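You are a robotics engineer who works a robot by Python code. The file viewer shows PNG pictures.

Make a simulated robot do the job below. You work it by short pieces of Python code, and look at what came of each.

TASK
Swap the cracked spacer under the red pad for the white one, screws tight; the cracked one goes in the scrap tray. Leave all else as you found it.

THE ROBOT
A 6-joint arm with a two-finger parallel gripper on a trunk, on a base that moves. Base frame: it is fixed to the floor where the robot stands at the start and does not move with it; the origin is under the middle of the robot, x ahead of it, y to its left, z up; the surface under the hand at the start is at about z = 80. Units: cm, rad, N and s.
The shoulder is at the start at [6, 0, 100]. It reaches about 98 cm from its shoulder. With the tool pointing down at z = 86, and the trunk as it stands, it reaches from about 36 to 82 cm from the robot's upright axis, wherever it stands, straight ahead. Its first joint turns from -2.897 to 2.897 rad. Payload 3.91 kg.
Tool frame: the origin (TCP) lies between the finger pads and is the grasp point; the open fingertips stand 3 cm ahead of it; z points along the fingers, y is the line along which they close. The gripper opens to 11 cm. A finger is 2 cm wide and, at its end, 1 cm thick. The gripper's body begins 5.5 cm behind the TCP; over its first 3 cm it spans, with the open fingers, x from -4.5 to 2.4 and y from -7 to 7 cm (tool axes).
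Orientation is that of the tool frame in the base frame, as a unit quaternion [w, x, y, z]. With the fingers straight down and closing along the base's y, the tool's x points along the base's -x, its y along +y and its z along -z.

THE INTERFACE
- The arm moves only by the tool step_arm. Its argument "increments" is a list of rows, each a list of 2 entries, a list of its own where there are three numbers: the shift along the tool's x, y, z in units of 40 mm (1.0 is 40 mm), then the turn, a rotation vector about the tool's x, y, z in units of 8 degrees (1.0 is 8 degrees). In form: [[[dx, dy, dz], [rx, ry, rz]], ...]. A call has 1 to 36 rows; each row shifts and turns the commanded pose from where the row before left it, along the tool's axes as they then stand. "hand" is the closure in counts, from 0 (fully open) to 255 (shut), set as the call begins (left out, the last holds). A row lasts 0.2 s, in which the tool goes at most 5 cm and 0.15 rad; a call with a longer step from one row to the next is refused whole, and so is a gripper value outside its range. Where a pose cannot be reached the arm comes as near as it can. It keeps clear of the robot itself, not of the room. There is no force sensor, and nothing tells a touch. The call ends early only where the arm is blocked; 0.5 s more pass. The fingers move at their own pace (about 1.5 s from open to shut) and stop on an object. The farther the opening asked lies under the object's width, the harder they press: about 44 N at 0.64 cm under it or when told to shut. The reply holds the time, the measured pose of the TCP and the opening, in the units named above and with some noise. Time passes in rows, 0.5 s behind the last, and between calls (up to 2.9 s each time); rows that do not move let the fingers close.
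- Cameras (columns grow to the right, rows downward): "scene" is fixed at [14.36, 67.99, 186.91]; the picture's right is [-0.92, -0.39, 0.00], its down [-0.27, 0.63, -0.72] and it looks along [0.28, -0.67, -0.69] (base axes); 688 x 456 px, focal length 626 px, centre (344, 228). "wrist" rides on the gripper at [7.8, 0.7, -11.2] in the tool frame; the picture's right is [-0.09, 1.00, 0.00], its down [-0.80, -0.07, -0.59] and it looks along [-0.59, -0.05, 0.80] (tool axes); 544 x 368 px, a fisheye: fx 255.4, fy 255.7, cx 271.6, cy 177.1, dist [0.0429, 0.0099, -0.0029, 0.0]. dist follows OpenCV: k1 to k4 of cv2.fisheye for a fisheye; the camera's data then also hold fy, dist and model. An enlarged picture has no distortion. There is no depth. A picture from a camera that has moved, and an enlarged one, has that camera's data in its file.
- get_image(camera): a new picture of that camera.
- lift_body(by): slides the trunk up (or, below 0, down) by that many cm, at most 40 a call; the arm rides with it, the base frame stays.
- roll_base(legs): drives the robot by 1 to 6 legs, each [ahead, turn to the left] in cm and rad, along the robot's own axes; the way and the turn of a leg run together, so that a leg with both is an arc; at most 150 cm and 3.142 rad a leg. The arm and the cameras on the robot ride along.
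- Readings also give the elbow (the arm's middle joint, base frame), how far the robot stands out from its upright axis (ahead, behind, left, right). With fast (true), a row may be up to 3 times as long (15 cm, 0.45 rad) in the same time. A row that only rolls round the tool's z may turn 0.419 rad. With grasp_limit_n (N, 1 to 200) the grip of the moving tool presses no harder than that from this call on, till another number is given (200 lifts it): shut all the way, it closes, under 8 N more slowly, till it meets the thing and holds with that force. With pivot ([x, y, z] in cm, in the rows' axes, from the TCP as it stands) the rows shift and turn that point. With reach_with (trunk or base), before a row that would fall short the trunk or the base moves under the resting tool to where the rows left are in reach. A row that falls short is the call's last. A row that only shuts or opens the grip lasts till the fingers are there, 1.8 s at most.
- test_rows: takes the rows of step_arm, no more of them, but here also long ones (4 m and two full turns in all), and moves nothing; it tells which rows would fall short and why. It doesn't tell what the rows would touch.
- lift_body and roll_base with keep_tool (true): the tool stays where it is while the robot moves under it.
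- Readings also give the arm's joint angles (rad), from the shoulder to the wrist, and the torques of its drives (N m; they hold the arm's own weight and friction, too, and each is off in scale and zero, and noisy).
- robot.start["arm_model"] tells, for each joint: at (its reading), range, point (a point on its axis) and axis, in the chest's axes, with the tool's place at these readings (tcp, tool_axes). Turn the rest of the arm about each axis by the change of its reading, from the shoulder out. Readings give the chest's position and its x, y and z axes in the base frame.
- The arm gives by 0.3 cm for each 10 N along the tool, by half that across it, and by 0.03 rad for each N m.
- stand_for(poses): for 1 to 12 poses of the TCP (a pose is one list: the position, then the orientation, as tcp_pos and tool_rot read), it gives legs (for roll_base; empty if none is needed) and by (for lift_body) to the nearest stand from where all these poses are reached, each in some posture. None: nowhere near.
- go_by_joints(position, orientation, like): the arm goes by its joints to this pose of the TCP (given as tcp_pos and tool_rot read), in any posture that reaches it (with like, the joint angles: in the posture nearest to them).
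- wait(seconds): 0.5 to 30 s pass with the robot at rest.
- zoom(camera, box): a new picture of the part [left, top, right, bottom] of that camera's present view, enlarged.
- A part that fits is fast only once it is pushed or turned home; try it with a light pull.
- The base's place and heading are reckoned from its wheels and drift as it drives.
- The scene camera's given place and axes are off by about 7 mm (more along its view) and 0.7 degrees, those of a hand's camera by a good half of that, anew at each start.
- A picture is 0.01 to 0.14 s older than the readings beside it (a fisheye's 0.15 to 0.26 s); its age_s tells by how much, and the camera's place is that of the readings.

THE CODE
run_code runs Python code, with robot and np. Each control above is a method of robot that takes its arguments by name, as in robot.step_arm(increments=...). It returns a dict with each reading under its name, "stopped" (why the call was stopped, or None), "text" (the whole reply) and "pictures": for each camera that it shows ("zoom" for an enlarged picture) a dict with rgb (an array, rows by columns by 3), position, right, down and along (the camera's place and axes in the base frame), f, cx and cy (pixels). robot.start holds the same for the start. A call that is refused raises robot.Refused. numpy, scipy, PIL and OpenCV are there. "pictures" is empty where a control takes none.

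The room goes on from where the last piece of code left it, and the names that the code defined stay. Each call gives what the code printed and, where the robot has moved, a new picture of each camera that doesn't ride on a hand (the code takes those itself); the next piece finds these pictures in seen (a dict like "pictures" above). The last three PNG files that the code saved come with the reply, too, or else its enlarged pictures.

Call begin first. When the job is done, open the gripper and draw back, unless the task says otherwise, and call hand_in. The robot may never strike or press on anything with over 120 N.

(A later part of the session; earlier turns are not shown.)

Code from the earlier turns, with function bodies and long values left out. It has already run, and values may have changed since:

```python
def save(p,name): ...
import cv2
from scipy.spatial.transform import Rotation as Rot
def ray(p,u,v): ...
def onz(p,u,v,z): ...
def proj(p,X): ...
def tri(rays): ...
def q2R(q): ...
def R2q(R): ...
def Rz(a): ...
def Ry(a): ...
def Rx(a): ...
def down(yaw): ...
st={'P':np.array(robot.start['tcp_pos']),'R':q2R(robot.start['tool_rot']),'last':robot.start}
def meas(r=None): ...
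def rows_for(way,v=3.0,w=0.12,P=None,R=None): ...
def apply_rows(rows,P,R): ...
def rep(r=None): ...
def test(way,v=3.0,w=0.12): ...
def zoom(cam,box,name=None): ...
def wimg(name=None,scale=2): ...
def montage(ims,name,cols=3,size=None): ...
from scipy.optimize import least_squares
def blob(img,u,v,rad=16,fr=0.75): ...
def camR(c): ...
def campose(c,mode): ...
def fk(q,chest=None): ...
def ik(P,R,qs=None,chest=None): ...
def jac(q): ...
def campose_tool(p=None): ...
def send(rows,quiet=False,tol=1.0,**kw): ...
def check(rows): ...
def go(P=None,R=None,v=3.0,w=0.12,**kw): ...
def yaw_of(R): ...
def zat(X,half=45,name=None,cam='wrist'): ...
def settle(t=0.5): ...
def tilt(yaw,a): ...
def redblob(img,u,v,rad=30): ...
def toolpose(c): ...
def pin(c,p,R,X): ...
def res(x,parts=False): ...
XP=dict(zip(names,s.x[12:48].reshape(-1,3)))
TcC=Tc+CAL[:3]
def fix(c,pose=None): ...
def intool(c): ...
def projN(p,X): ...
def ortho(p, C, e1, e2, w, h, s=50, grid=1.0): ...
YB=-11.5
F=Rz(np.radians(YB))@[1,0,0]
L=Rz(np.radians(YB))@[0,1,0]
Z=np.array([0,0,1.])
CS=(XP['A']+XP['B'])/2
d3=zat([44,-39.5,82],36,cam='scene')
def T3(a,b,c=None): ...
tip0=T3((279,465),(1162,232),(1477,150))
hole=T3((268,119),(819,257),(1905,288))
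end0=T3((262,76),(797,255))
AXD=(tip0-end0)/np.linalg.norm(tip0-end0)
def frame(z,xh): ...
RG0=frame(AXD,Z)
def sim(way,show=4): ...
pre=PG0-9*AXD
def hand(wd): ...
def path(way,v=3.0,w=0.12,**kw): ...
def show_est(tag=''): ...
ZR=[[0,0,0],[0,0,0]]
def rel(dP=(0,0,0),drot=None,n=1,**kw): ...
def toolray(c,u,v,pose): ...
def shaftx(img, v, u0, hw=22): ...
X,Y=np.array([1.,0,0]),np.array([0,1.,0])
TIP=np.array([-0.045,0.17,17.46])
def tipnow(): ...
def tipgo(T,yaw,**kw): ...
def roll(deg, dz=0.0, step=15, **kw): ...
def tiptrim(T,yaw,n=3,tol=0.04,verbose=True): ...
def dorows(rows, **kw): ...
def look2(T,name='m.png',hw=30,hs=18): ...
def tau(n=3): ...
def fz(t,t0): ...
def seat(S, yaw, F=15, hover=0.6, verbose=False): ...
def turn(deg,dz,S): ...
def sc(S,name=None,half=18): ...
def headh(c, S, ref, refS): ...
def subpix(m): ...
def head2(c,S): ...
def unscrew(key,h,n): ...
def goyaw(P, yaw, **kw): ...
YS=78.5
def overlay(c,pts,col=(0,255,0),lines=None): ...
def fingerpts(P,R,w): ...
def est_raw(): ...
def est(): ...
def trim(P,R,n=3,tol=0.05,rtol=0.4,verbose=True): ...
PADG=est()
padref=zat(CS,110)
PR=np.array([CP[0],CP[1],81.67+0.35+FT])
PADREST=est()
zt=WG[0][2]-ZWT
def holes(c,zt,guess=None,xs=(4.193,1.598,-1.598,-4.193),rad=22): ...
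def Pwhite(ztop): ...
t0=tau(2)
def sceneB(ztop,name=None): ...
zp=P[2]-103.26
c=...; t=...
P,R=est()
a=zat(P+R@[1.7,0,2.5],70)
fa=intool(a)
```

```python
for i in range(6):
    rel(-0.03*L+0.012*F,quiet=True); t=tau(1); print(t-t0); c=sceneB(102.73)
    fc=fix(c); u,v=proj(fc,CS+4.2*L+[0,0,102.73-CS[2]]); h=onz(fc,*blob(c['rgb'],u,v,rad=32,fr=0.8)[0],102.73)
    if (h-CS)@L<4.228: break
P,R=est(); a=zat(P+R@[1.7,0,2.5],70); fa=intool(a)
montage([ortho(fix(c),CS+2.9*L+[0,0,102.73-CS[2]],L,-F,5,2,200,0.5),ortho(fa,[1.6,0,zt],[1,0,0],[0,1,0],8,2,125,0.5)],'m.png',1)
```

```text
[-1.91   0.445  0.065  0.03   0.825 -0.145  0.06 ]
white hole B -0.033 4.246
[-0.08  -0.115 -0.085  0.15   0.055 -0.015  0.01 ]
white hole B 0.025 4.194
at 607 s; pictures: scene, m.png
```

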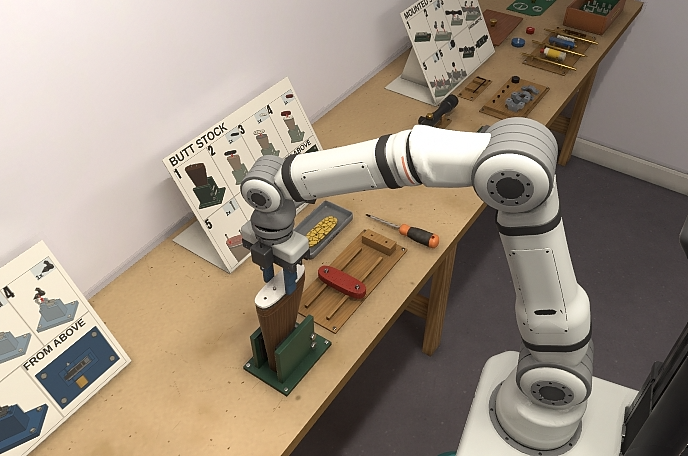

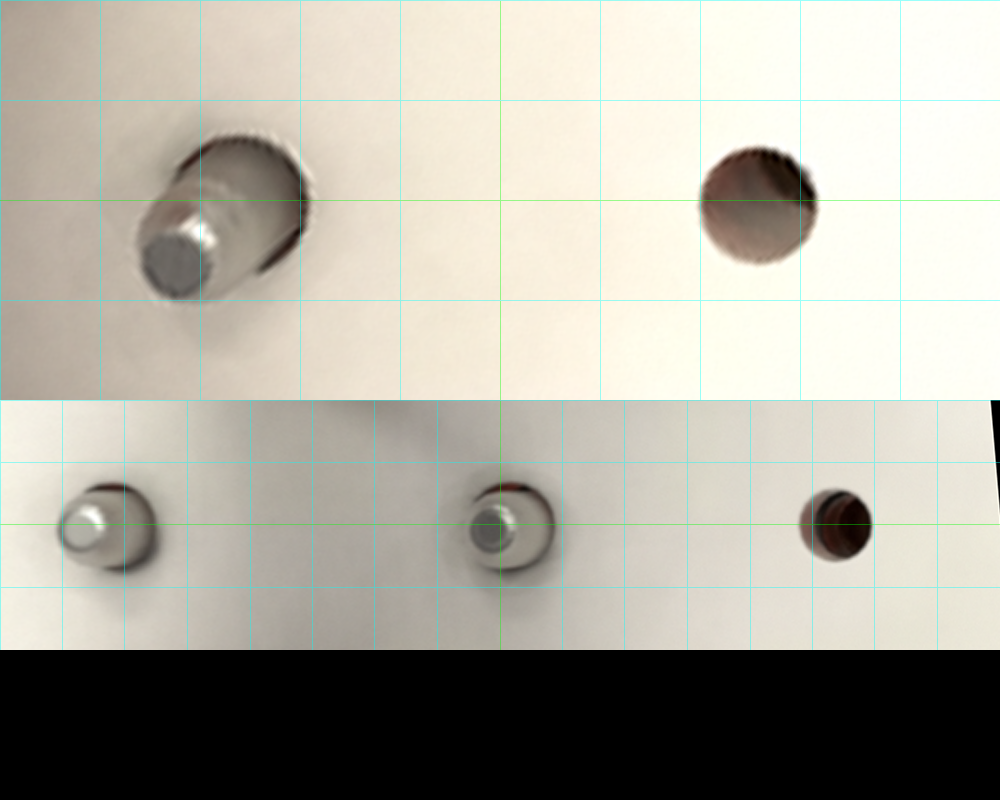

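```python
rel(-0.06*L+[0,0,-0.03],quiet=True); settle(); sceneB(102.73)
send([ZR]*3,hand=hand(5.6),quiet=True); settle(1); sceneB(102.73)
rel([0,0,4],v=1,quiet=True); settle()
# views nearly straight down each screw hole
va=[]
for Lh in (-4.2,4.2):
    T=CS+Lh*L+[0,0,102.73-CS[2]]; R=down(YS); P=T+[0,0,8.5]; P[:2]=(T-R@TcC)[:2]
    go(P,R,v=2,quiet=True); settle(); va.append(zat(T,30))
go([50,-12,113],down(YS),quiet=True); settle()
c=zat(CS-[0,0,1.5],24,cam='scene'); sceneB(102.73); whiteon=c
montage(va+[c],'m.png',2)
```

```text
white hole B 0.07 4.133
white hole B 0.033 4.169
white hole B 0.035 4.168
at 618 s; pictures: scene, m.png
```

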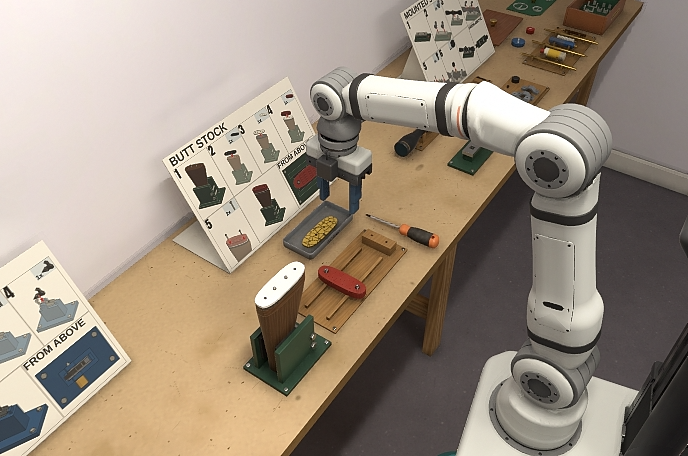

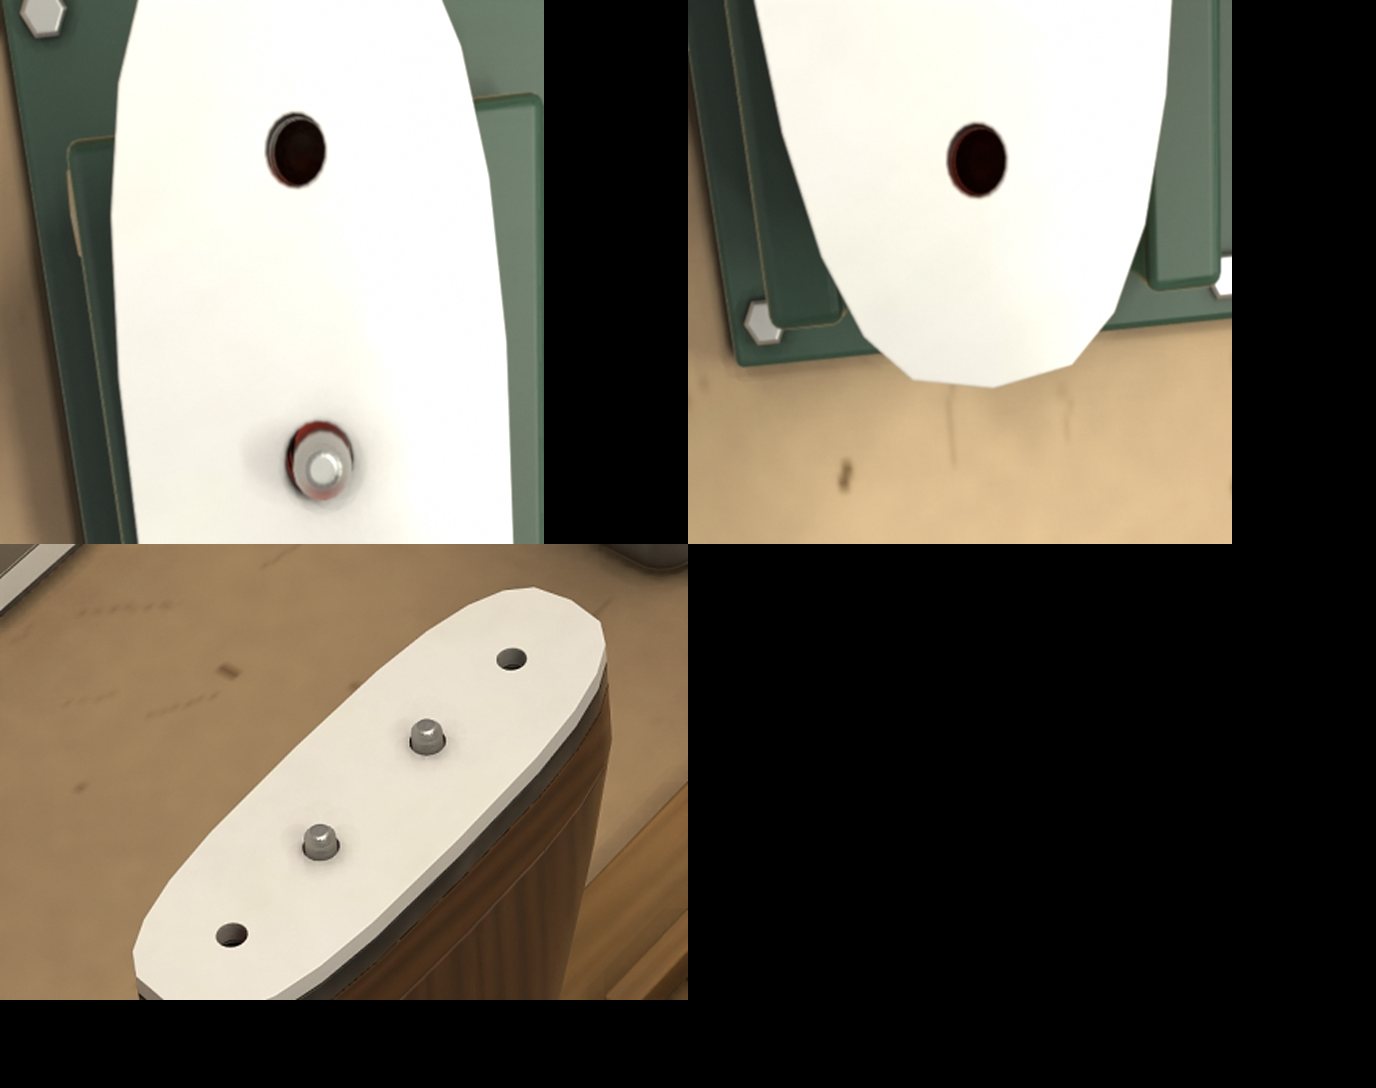

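```python
print(PADREST[0]-PR,np.degrees(Rot.from_matrix(PADREST[1]@down(YB).T).as_rotvec()))
PR2=np.array([PADREST[0][0],PADREST[0][1],PADREST[0][2]])
goyaw([PR2[0],PR2[1],110],YB,quiet=True)
go(PR2+[0,0,4],down(YB),v=2,quiet=True); settle(); trim(PR2+[0,0,4],down(YB),2,tol=0.08,rtol=0.25)
go(PR2,down(YB),v=0.8,quiet=True); settle(); trim(PR2,down(YB),3,tol=0.06,rtol=0.35)
send([ZR],hand=255,grasp_limit_n=6,quiet=True); settle(1.0)
send([ZR],hand=255,grasp_limit_n=25,quiet=True); settle(1.0); rep(); PG2=est(); print(PG2[0]-PR2)
rel([0,0,1.0],v=0.3,quiet=True); rel([0,0,4],v=1.0,quiet=True); settle()
P,R=est(); pb=zat(P+R@[0,0,1.6],110); psc=zat(P+R@[0,0,2.5],27,cam='scene'); psc['est']=(P,R)
def bores(c,z,xs=(4.193,-4.193)):
    ct=intool(c); out=[]; ims=[]
    for x in xs:
        g=np.array([x,0,z]); im=ortho(ct,g,[1,0,0],[0,-1,0],2,2,50,0); ims.append(im)
        uv,sz=redblob(im,49.5,49.5,rad=48); out.append(g+np.array([(uv[0]-49.5)/50,(uv[1]-49.5)/50,0])); print(out[-1],sz/50)
    return np.array(out)
zp=PADG[0][2]-104.45; print(zp)
B0=bores(padref,zp); B1=bores(pb,zp); print(np.linalg.norm(B1[0]-B1[1]))
montage([pb,psc],'m.png')
```

```text
[-0.141  0.01   0.104] [ 0.333 -0.013 -0.084]
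 trim 0 [-0.028  0.184 -0.199] [-0.066 -0.062  0.033]
 trim 1 [ 0.011 -0.093 -0.071] [-0.139 -0.101 -0.004]
 trim 2 [ 0.154 -0.03   0.09 ] [-0.088 -0.084  0.048]
 trim 0 [0.097 0.01  0.185] [-0.087 -0.082  0.005]
 trim 1 [ 0.049 -0.002 -0.074] [-0.073 -0.119 -0.032]
 trim 2 [ 0.049 -0.002 -0.07 ] [-0.075 -0.122 -0.032]
 trim 3 [-0.074 -0.05  -0.013] [-0.061 -0.087  0.093]
t 636.0 P [ 51.59 -16.97  85.01] err [ 0.077 -0.046 -0.054] rerr [ 0.011  0.114 -0.092] w 3.97 
   q [0.354, 0.524, 0.0, 1.969, -0.003, 0.653, -0.15] tau [0.22, -22.14, 0.15, -8.47, 0.1, 0.04, 0.03] 
[ 0.03   0.024 -0.062]
1.6143868067127158
[ 4.135 -0.003  1.614] [1.146 1.197]
[-4.562  0.007  1.614] [1.625 1.859]
[4.267 0.003 1.614] [1.088 1.098]
[-4.533  0.006  1.614] [1.659 1.874]
8.799567584706246
at 639 s; pictures: scene, m.png
```

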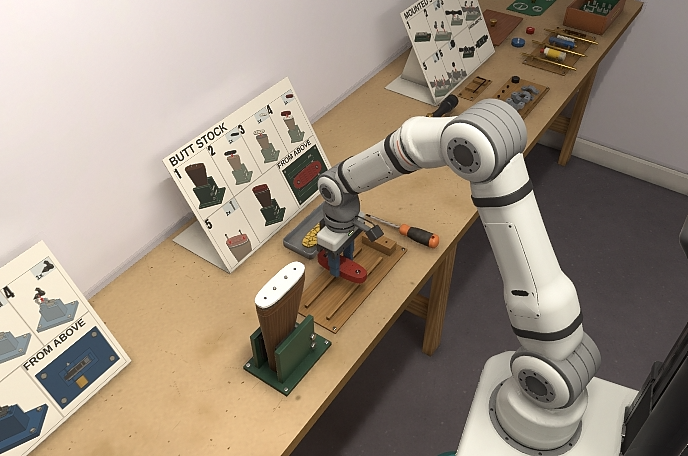

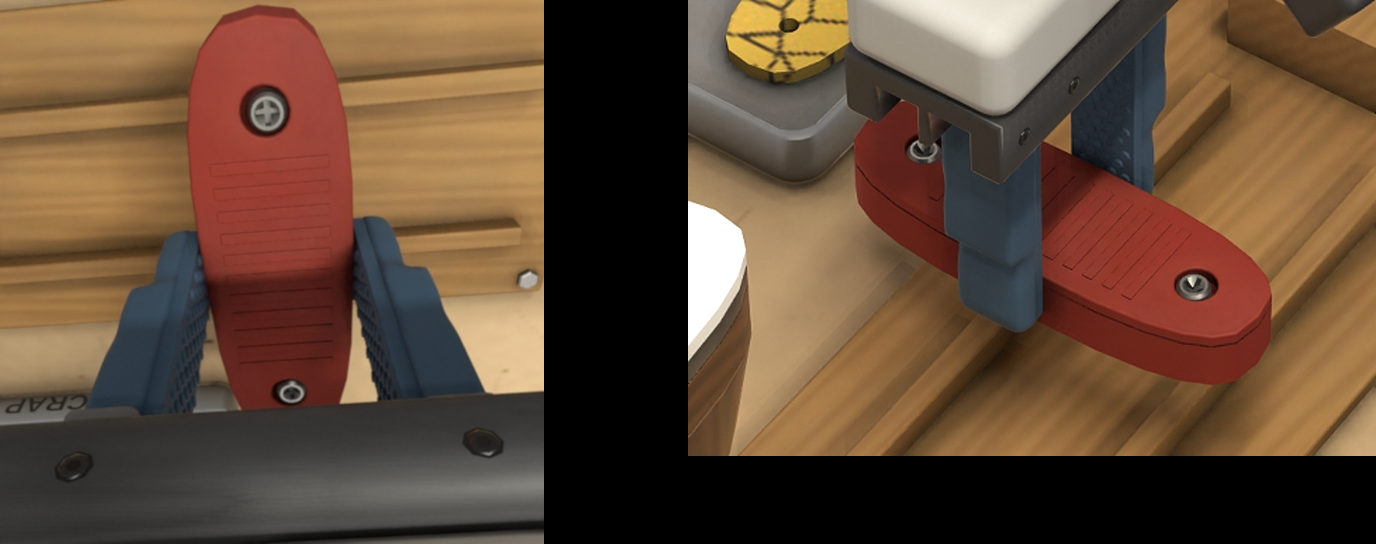

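```python
def circfit(ct,g,r0=0.545):
    im=ortho(ct,g,[1,0,0],[0,-1,0],2,2,100,0).astype(np.float32); rd=im[...,0]-0.5*(im[...,1]+im[...,2])
    pts=[]
    for th in np.radians(np.arange(0,360,6)):
        rr=np.arange(0.3,0.85,0.005); xs=99.5+100*rr*np.cos(th); ys=99.5+100*rr*np.sin(th)
        pr=cv2.remap(rd,xs[None].astype(np.float32),ys[None].astype(np.float32),cv2.INTER_LINEAR)[0]
        top=pr.max()
        if top<35: continue
        k=np.argmax(pr>0.68*top); pts.append([rr[k]*np.cos(th),rr[k]*np.sin(th)])
    pts=np.array(pts)
    s=least_squares(lambda x:np.linalg.norm(pts-x[:2],axis=1)-x[2],[0,0,r0],loss='soft_l1',f_scale=0.01)
    return g+np.array([s.x[0],s.x[1],0]),s.x[2]
ct=intool(pb)
for z in (1.5,1.6,1.7):
    p1,r1=circfit(ct,np.array([4.25,0,z])); p2,r2=circfit(ct,np.array([-4.1,0,z])); print(z,p1,p2,r1,r2,np.linalg.norm(p1-p2))
# the same two bores from the scene camera
rs=[toolray(psc,*redblob(psc['rgb'],1195-688,286,34)[0],psc['est']),(ct['position'],(p1-ct['position'])/np.linalg.norm(p1-ct['position']))]
print(tri(rs))
```

```text
1.5 [4.296 0.004 1.5  ] [-4.046 -0.     1.5  ] 0.5512003301405952 0.5599711786551446 8.342115243601839
1.6 [4.27  0.002 1.6  ] [-4.139 -0.003  1.6  ] 0.555250478092946 0.5640700112078285 8.408947203071243
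1.7 [ 4.245 -0.001  1.7  ] [-4.23  -0.006  1.7  ] 0.5599404483034031 0.5680874619495344 8.475175758315698
(array([ 4.3  , -0.005,  1.576]), [np.float64(0.02400165575821058), np.float64(0.024001655758203642)])
at 639 s; pictures: none, as the robot has not moved
```

```python
PC=np.array([0.08,0,1.575])
TG=np.array([CS[0],CS[1],0])+0.02*F
def Ppad(z): return TG+[0,0,z]-down(YS)@PC
def padB(verbose=True):
    P,R=est(); ctr=P+R@PC; c=zat(ctr+4.2*L,18,cam='scene'); fc=fix(c); u,v=proj(fc,ctr+4.193*L); h=onz(fc,*redblob(c['rgb'],u,v,52)[0],ctr[2])
    if verbose: print('pose F,L,z',round((ctr-CS)@F,3),round((ctr-CS)@L,3),ctr[2].round(3),'| scene',round((h-CS)@F,3),round((h-CS)@L-4.193,3),'rot',np.degrees(Rot.from_matrix(R@down(YS).T).as_rotvec()))
    return c
go([st['P'][0],st['P'][1],114],down(YB),v=2,quiet=True)
goyaw(Ppad(112),YS,v=2,w=0.08,quiet=True)
go(Ppad(107.6),down(YS),v=1,quiet=True); settle(); trim(Ppad(107.6),down(YS),3,tol=0.06,rtol=0.22)
go(Ppad(106.6),down(YS),v=0.5,quiet=True); settle(); trim(Ppad(106.6),down(YS),4,tol=0.045,rtol=0.45)
c=padB(); P,R=est()
a=zat(P+R@[0,0,1.6],110); b=zat(CS,30,cam='scene'); montage([a,b],'m.png')
```

```text
trim 0 [-0.269  0.012  0.06 ] [ 0.07  -0.035  0.158]
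 trim 1 [-0.077  0.031  0.035] [ 0.05  -0.048  0.128]
 trim 2 [0.143 0.063 0.016] [ 0.028 -0.025  0.143]
 trim 3 [-0.034 -0.01  -0.058] [ 0.084 -0.034  0.117]
 trim 0 [ 0.002 -0.199 -0.009] [ 0.045 -0.051  0.138]
 trim 1 [ 0.035 -0.041  0.042] [ 0.047 -0.08   0.117]
pose F,L,z -0.024 0.032 106.558 | scene -0.003 0.043 rot [-0.047  0.08  -0.117]
at 653 s; pictures: scene, m.png
```

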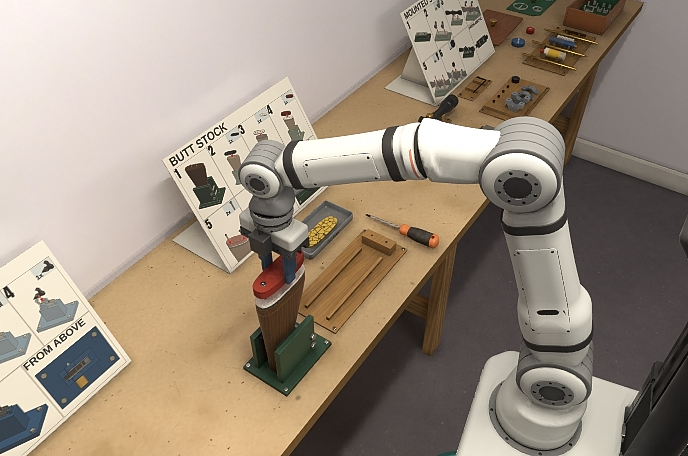

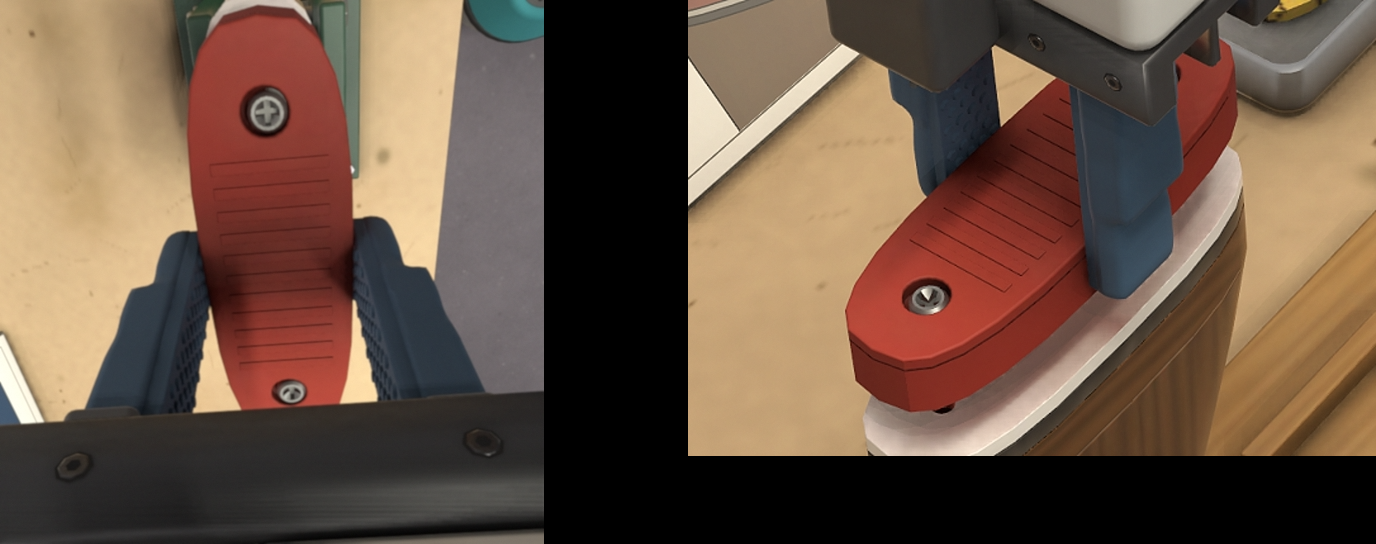

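```python
t0=tau(2); ims=[]
for i,dz in enumerate([0.3,0.25,0.25,0.25]):
    P,R=est(); e=(TG-(P+R@PC)); e[2]=0
    rel(np.array([0,0,-dz])+0.6*e,v=0.3,quiet=True); t=tau(1); f=fz(t,t0); c=padB(); print('   F',f.round(1),t-t0)
    P,R=est(); ims.append(zat(P+R@[0,0,1.6],110))
    if f>3: break
montage([i['rgb'][:440,130:410] for i in ims],'m.png',4); save(c,'c.png')
```

```text
pose F,L,z 0.015 -0.033 106.286 | scene 0.029 -0.092 rot [-0.046  0.024 -0.094]
   F 0.2 [-0.085  0.015 -0.045  0.18  -0.005 -0.02   0.025]
pose F,L,z 0.013 -0.071 106.214 | scene -0.009 -0.035 rot [-0.034  0.007 -0.099]
   F -0.3 [-0.135 -0.235 -0.065  0.01   0.005  0.    -0.015]
pose F,L,z -0.022 0.033 105.923 | scene -0.011 0.023 rot [-0.051  0.051 -0.137]
   F 0.2 [-0.165 -0.025  0.135  0.22   0.005  0.03   0.015]
pose F,L,z 0.028 0.039 105.556 | scene 0.15 -0.019 rot [-0.065  0.101 -0.149]
   F 0.3 [-0.205  0.125 -0.235  0.16   0.015 -0.01  -0.005]
at 659 s; pictures: scene, m.png, c.png
```

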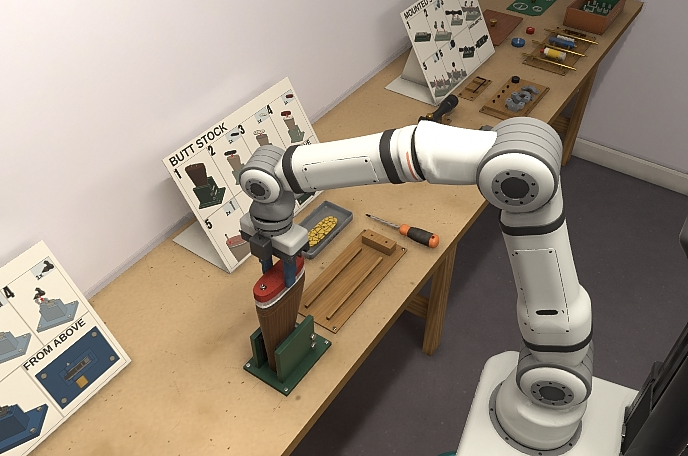

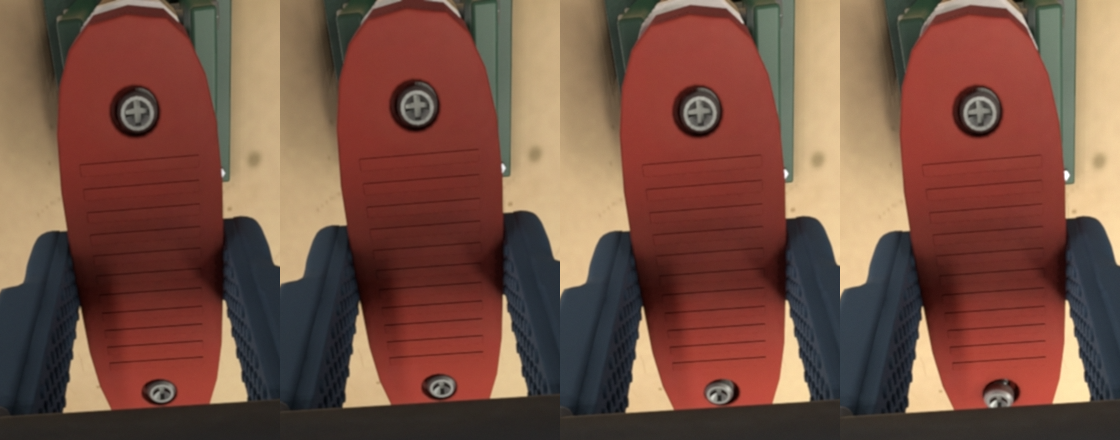

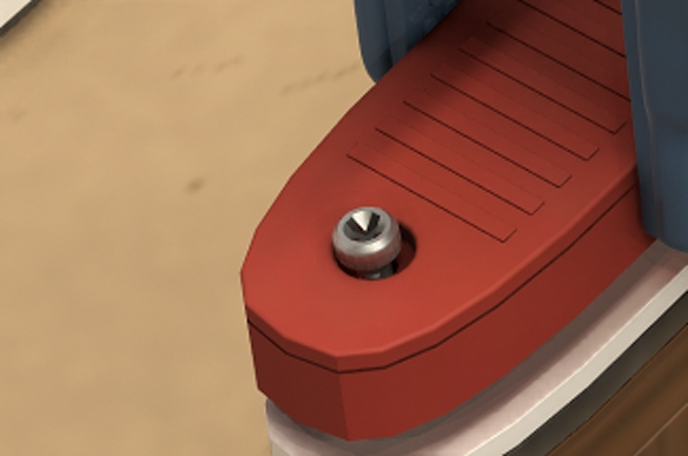

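```python
def bstate():
    P,R=est(); ctr=P+R@PC; c=zat(ctr+4.2*L,18,cam='scene'); m=head2(c,ctr+4.193*L)
    print('pose',round((ctr-CS)@F,3),round((ctr-CS)@L,3),ctr[2].round(3),'head',m); return c,m
ims=[]; c,m=bstate(); ims.append(c)
for d in [0.12*F,-0.1*L,0.08*L+0.05*F]:
    rel(d,v=0.3,quiet=True); t=tau(1); print(t-t0); c,m=bstate(); ims.append(c)
    if m[0]<0.15: break
montage(ims,'m.png',2)
```

```text
pose 0.028 0.039 105.556 head (0.456, -8.5, 0.88)
[-0.095 -0.525 -0.015  0.28   0.005  0.01   0.005]
pose 0.197 0.009 105.491 head (0.066, -7.7, 0.9)
at 660 s; pictures: scene, m.png
```

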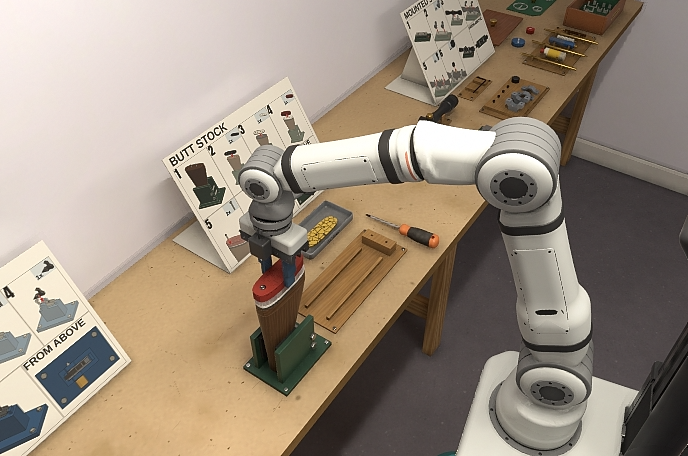

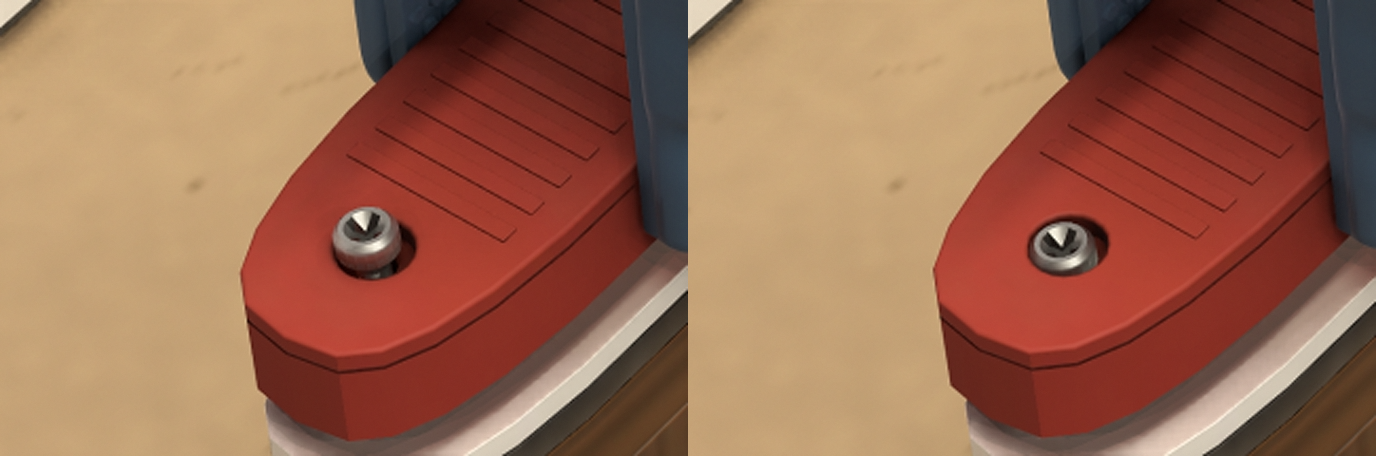

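```python
rel(-0.14*F,v=0.3,quiet=True); settle(); bstate(); ims=[]
for i,dz in enumerate([0.2,0.2,0.15,0.15,0.15,0.15,0.12,0.12,0.1]):
    P,R=est(); e=(np.array([CS[0],CS[1],0])-(P+R@PC)); e[2]=0
    rel(np.array([0,0,-dz])+0.5*e*(i<4),v=0.3,quiet=True); t=tau(1); f=fz(t,t0); c,m=bstate(); print('   F',f.round(1),t-t0)
    if f>4: break
P,R=est(); a=zat(P+R@[0,0,1.6],110); b=zat(CS-[0,0,1],28,cam='scene'); montage([a,b],'m.png')
```

```text
pose 0.059 -0.023 105.522 head (-0.016, -3.9, 0.88)
pose 0.005 -0.009 105.336 head (0.068, -7.0, 0.9)
   F -0.4 [ 0.095 -0.375 -0.135  0.09  -0.005 -0.03   0.015]
pose 0.01 -0.023 105.124 head (0.112, -8.7, 0.89)
   F -0.0 [-0.065 -0.205 -0.065  0.23  -0.015  0.01  -0.005]
pose -0.068 -0.065 105.065 head (0.036, -9.1, 0.9)
   F 0.0 [-0.135  0.025 -0.275 -0.01   0.055  0.    -0.015]
pose -0.01 -0.016 104.793 head (0.053, -2.2, 0.89)
   F -1.9 [-0.305 -1.155 -0.095 -0.33   0.065  0.08  -0.035]
pose -0.038 -0.006 104.779 head (0.096, -3.1, 0.89)
   F 2.0 [ 0.605  0.635 -0.065  1.16  -0.315  0.25   0.005]
pose -0.023 0.008 104.623 head (0.253, -1.6, 0.89)
   F 0.4 [-0.605 -0.325 -0.085  0.88   0.315  0.19   0.035]
pose -0.048 0.009 104.505 head (0.392, -2.9, 0.9)
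   F 0.0 [-0.095 -0.265  0.005  0.37   0.015 -0.07  -0.015]
pose -0.058 0.04 104.437 head (0.494, -1.9, 0.89)
   F 4.2 [ 0.015  1.745 -0.175  1.88   0.025 -0.09  -0.015]
at 669 s; pictures: scene, m.png
```

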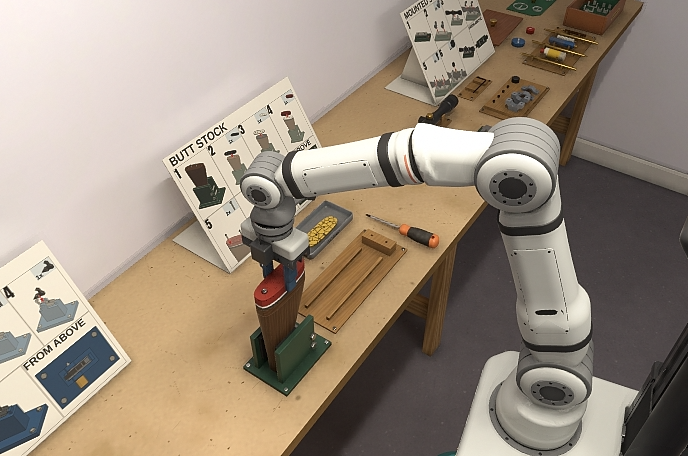

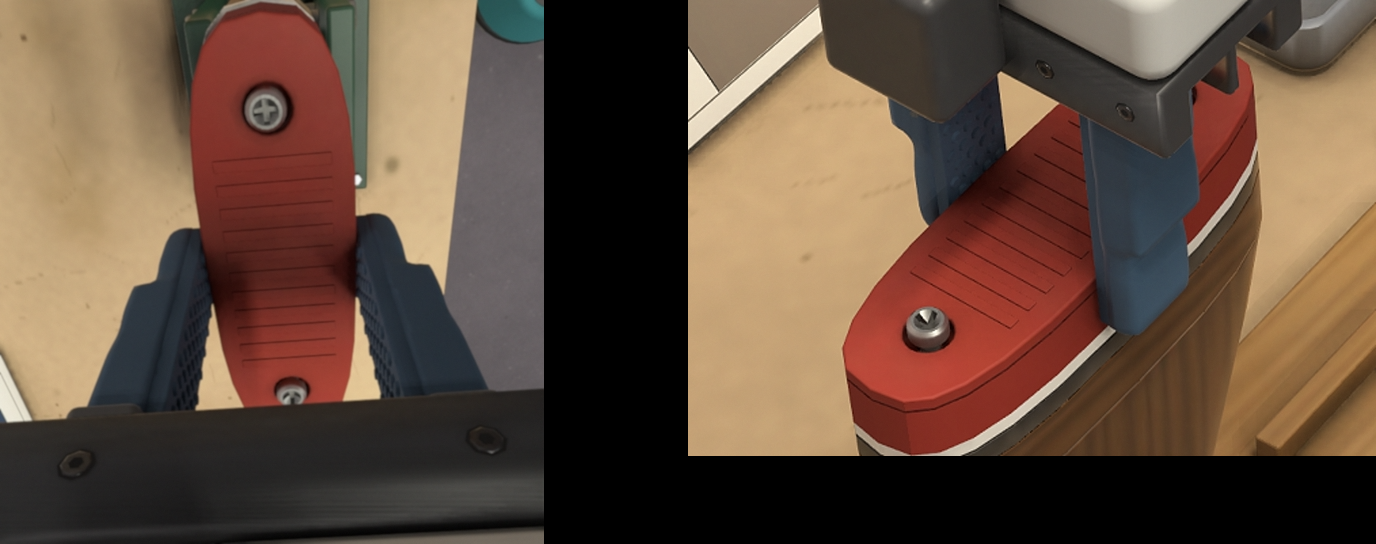

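```python
rel([0,0,0.05],quiet=True)
send([ZR]*3,hand=hand(5.6),quiet=True); settle(1)
rel([0,0,4],v=1,quiet=True); settle()
va={}
for k in 'AB':
    T=XP[k]+[0,0,0.42]; R=down(YS); P=T+[0,0,7.5]; P[:2]=(T-R@TcC)[:2]
    go(P,R,v=2,quiet=True); settle(); va[k]=zat(T,30)
go([48,-20,114],down(YS),quiet=True); settle()
cA=sc(XP['A']); cB=sc(XP['B']); print(head2(cA,XP['A']),head2(cB,XP['B']))
montage([cA,cB]+[ortho(fix(va[k]),XP[k]+[0,0,0.42],X,Y,1.6,1.6,280,0.8) for k in 'AB'],'m.png',2)
```

```text
(0.388, -0.6, 0.93) (0.405, -0.8, 0.89)
at 680 s; pictures: scene, m.png
```

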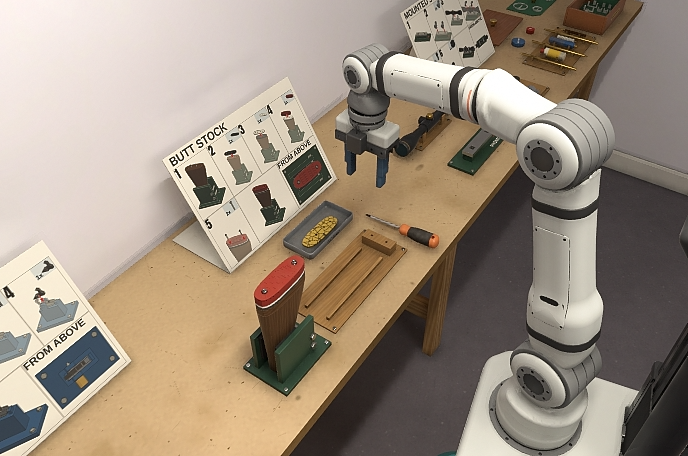

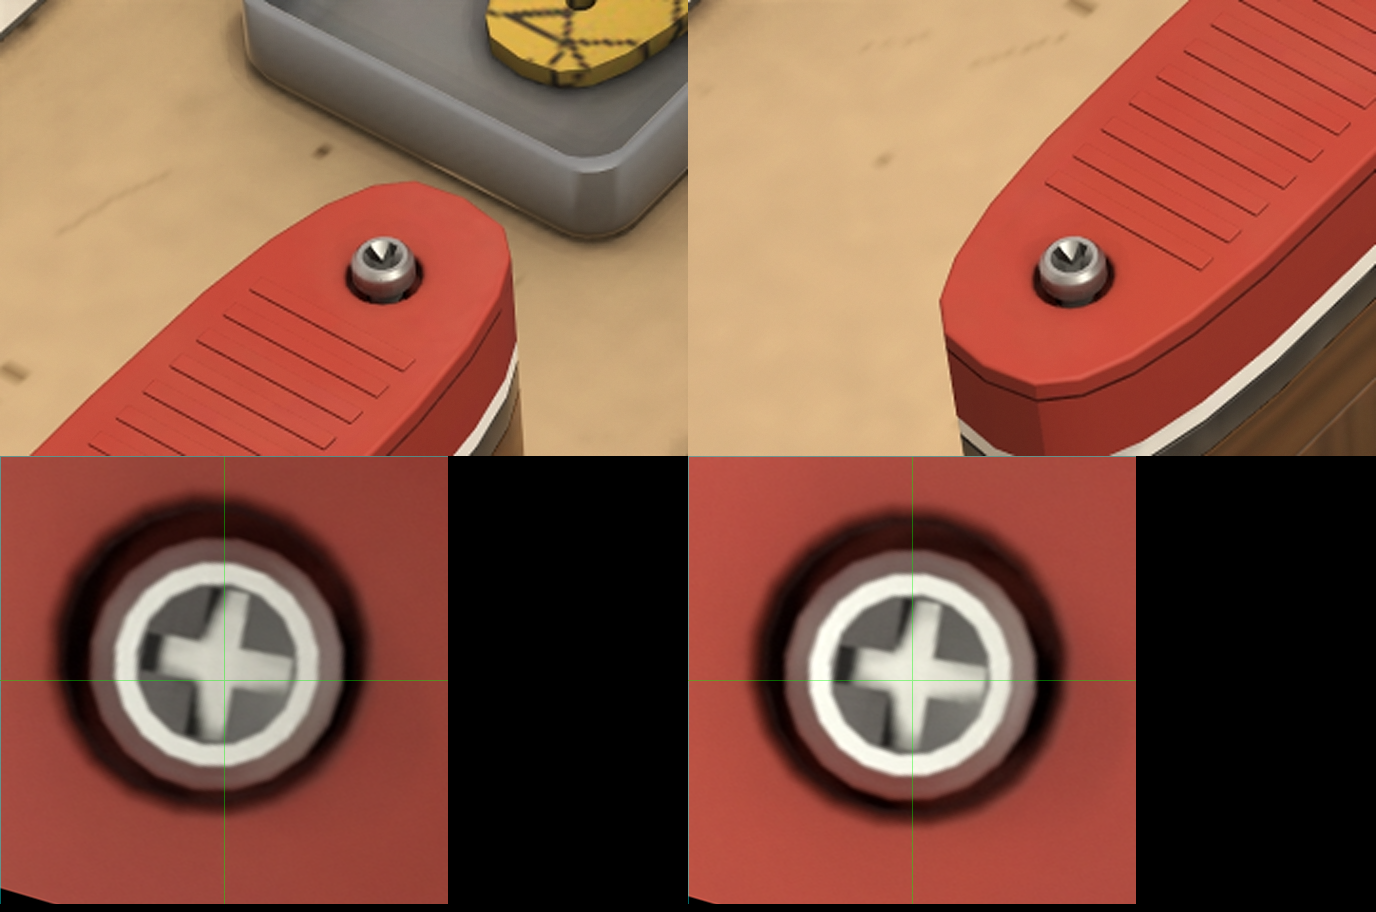

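```python
d4=zat([44,-39.5,82],36,cam='scene')
goyaw([45,-25,114],-100,hand=hand(5.5),quiet=True)
goyaw([40,-39,105],-190.5,quiet=True)
path([(pre+[3,0,18],RG0),(pre+[0,0,4],RG0)],quiet=True)
go(pre,RG0,v=1.5,quiet=True); settle(); trim(pre,RG0,2,tol=0.1)
g1=zat(end0+8*AXD,90)
def blend(a,b): return np.dstack([a['rgb'][...,1],b['rgb'][...,1],b['rgb'][...,1]])
montage([overlay(fix(g1),[tip0,hole,end0]),blend(d3,d4)],'m.png')
```

```text
trim 0 [-0.062  0.249 -0.066] [0.116 0.026 0.1  ]
 trim 1 [-0.032 -0.099  0.053] [0.088 0.09  0.031]
at 696 s; pictures: scene, m.png
```

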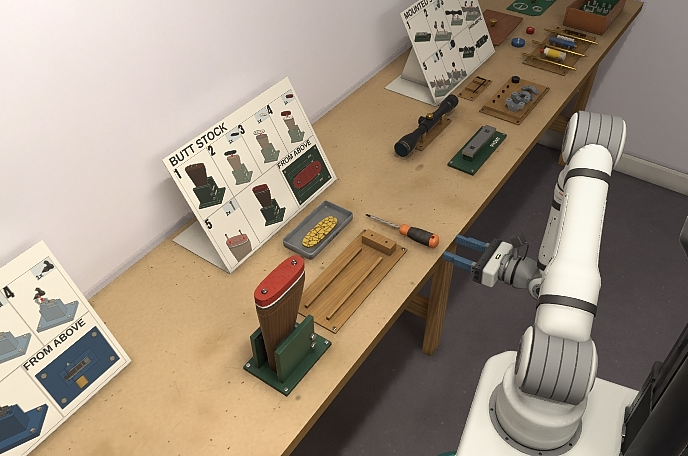

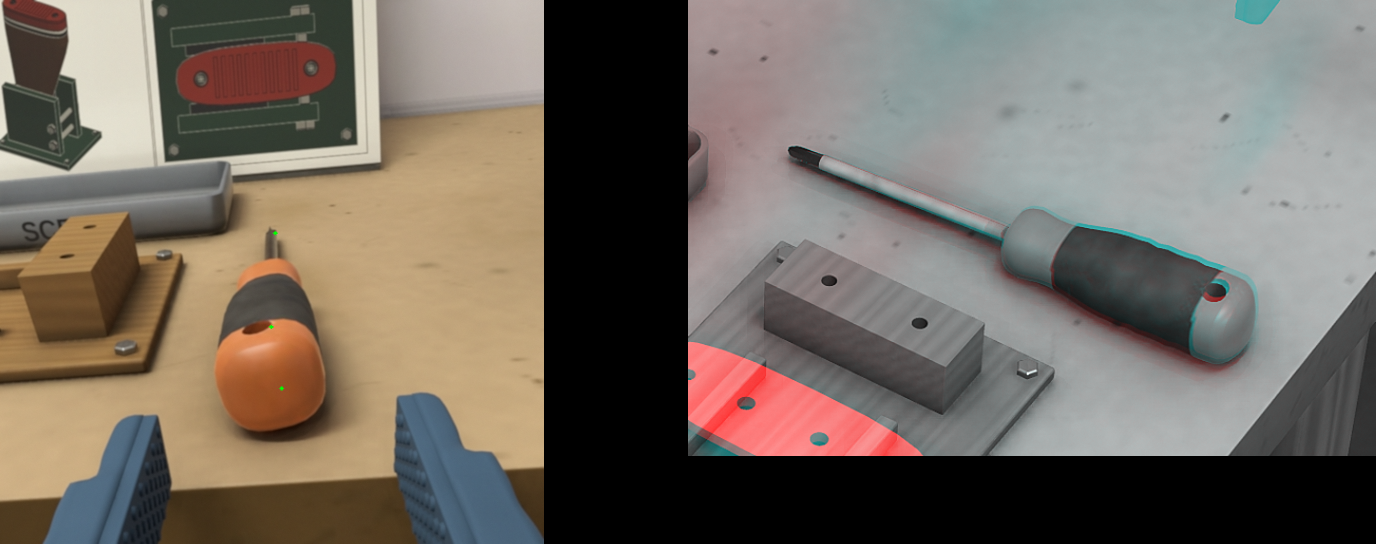

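```python
end1=end0+0.3*L; tip1=tip0+0.14*L; AX1=(tip1-end1)/np.linalg.norm(tip1-end1); RG1=frame(AX1,Z); PG1=end1+3.1*AX1
go(PG1-3*AX1+[0,0,0.1],RG1,v=1.5,quiet=True); settle(); trim(PG1-3*AX1+[0,0,0.05],RG1,1,tol=0.08)
go(PG1+[0,0,0.05],RG1,v=0.8,quiet=True); settle(); P,R=est(); print(P-PG1)
send([ZR],hand=255,grasp_limit_n=7,quiet=True); settle(1.0)
send([ZR,ZR],hand=255,grasp_limit_n=200,quiet=True); settle(1.0); rep(); DG=est()
g1=zat(end0+6*AXD,90)
go(PG1+[0,0,4],RG1,v=1.0,quiet=True)
path([(pre+[4,0,20],RG0),([44,-33,116],down(-190.5))],quiet=True)
path([([50,-15,124],down(-150))],quiet=True)
tv=[]
for yaw in [-150,-60,30,120]:
    go([50,-15,124],down(yaw),quiet=True); settle(); P,R=est()
    tv.append(zat(P+R@TIP+[0,0,3],36,cam='scene')); tv[-1]['est']=(P,R)
tw=zat(P+R@TIP,30)
montage(tv,'m.png',2); montage([g1,tw],'tw.png')
```

```text
trim 0 [0.055 0.12  0.013] [0.102 0.083 0.075]
 trim 1 [-0.004 -0.035 -0.068] [0.096 0.055 0.084]
[-0.153  0.051  0.174]
t 705.4 P [ 38.33 -38.11  81.75] err [-0.246  0.183 -0.056] rerr [-0.105 -0.155 -0.237] w 3.3 
   q [1.225, 0.942, 0.0, 2.253, 2.114, 1.529, -0.049] tau [0.12, -23.65, -0.2, -0.92, 0.07, 0.98, 0.03]
at 725 s; pictures: scene, m.png, tw.png
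```

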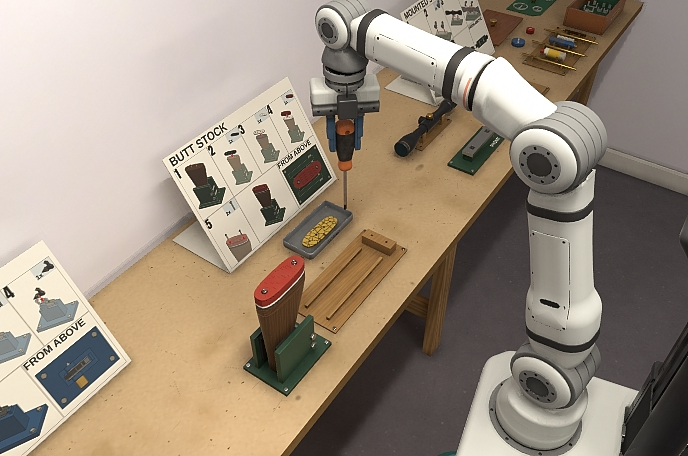

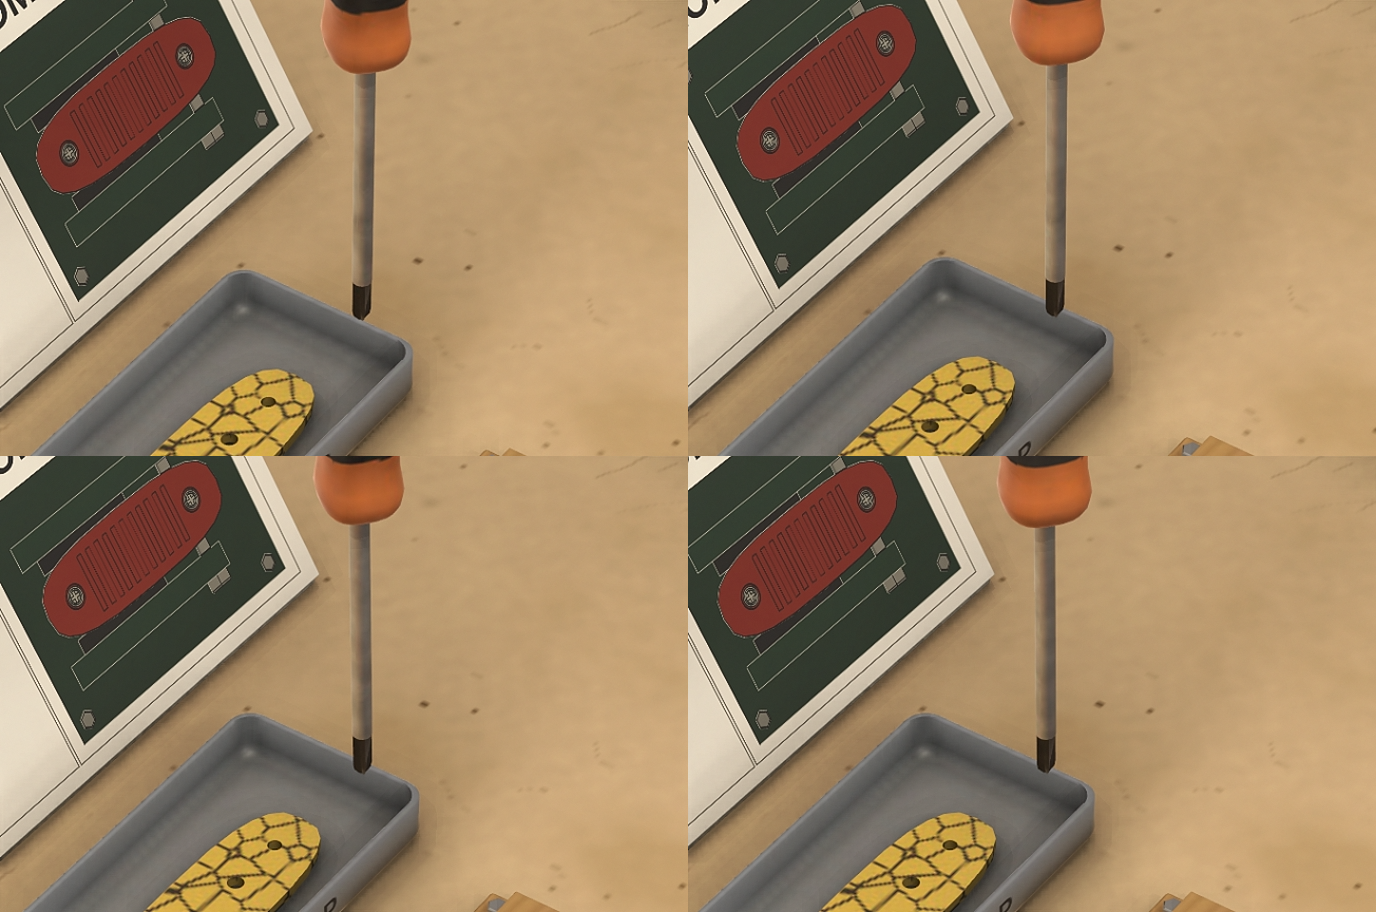

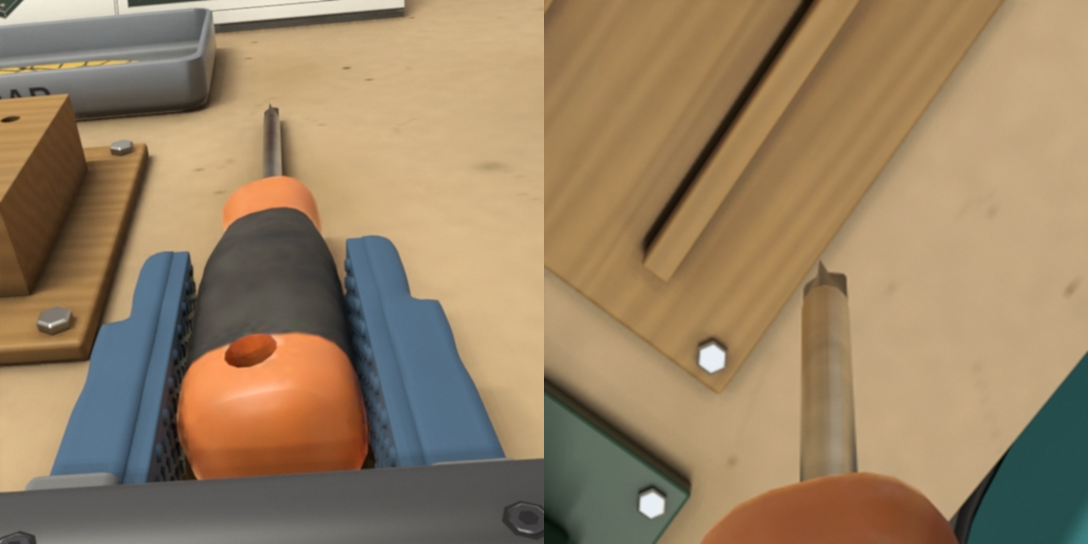

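```python
tp=[(361,320),(1055-688,317),(362.5,773-456),(1046-688,773-456)]
rs=[toolray(c,*t,c['est']) for c,t in zip(tv,tp)]
T_,e=tri(rs); print(T_,np.round(e,3))
ow,dw=ray(intool(tw),825-544,273); Tw=ow+dw*(T_[2]-ow[2])/dw[2]; print('wrist',Tw)
TIP=np.r_[(T_[:2]+Tw[:2])/2,T_[2]]; print(TIP)
go([50,-15,127],st['R'],quiet=True); st['yaw']=120
tipgo(XP['A']+[0,0,4],120,quiet=True)
def drive(key,h,n,hstop=0.13,F=11):
    out=[]
    for i in range(n):
        S=XP[key]+[0,0,h]
        e=seat(S,159.5,F=F)
        if e[2]>-0.2:
            print(' not seated, retry'); rel([0,0,1.3],v=0.6,quiet=True); e=seat(S,159.5,F=F)
        turn(-270,-0.06,S); rel([0,0,2.0],v=0.6,quiet=True); settle()
        c=sc(XP[key]); out.append(c); m=head2(c,XP[key]); print('   head',m)
        stop=m[2]<0.75 or h-m[0]<0.025 or h-m[0]>0.12 or abs(m[1])>5 or m[0]<hstop
        h=m[0]
        if stop: break
    return h,out
hA,out=drive('A',0.39,2)
montage(out[-1:]+[zat(XP['A'],30)],'m.png',2)
```

```text
[-0.001  0.048 17.628] [0.035 0.016 0.035 0.06 ]
wrist [-0.091  0.106 17.628]
[-0.046  0.077 17.628]
 seat tip [ 0.062 -0.055 -0.335] F 13.4 | turned -270 tip [ 0.105  0.039 -0.513] F 9.8 tq 0.03 yawerr 0.2
   head (0.33, -0.8, 0.95)
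 seat tip [-0.017  0.021 -0.349] F 8.0 | turned -270 tip [ 0.029 -0.029 -0.405] F 6.8 tq 0.03 yawerr 0.3
   head (0.272, -0.8, 0.95)
at 756 s; pictures: scene, m.png
```

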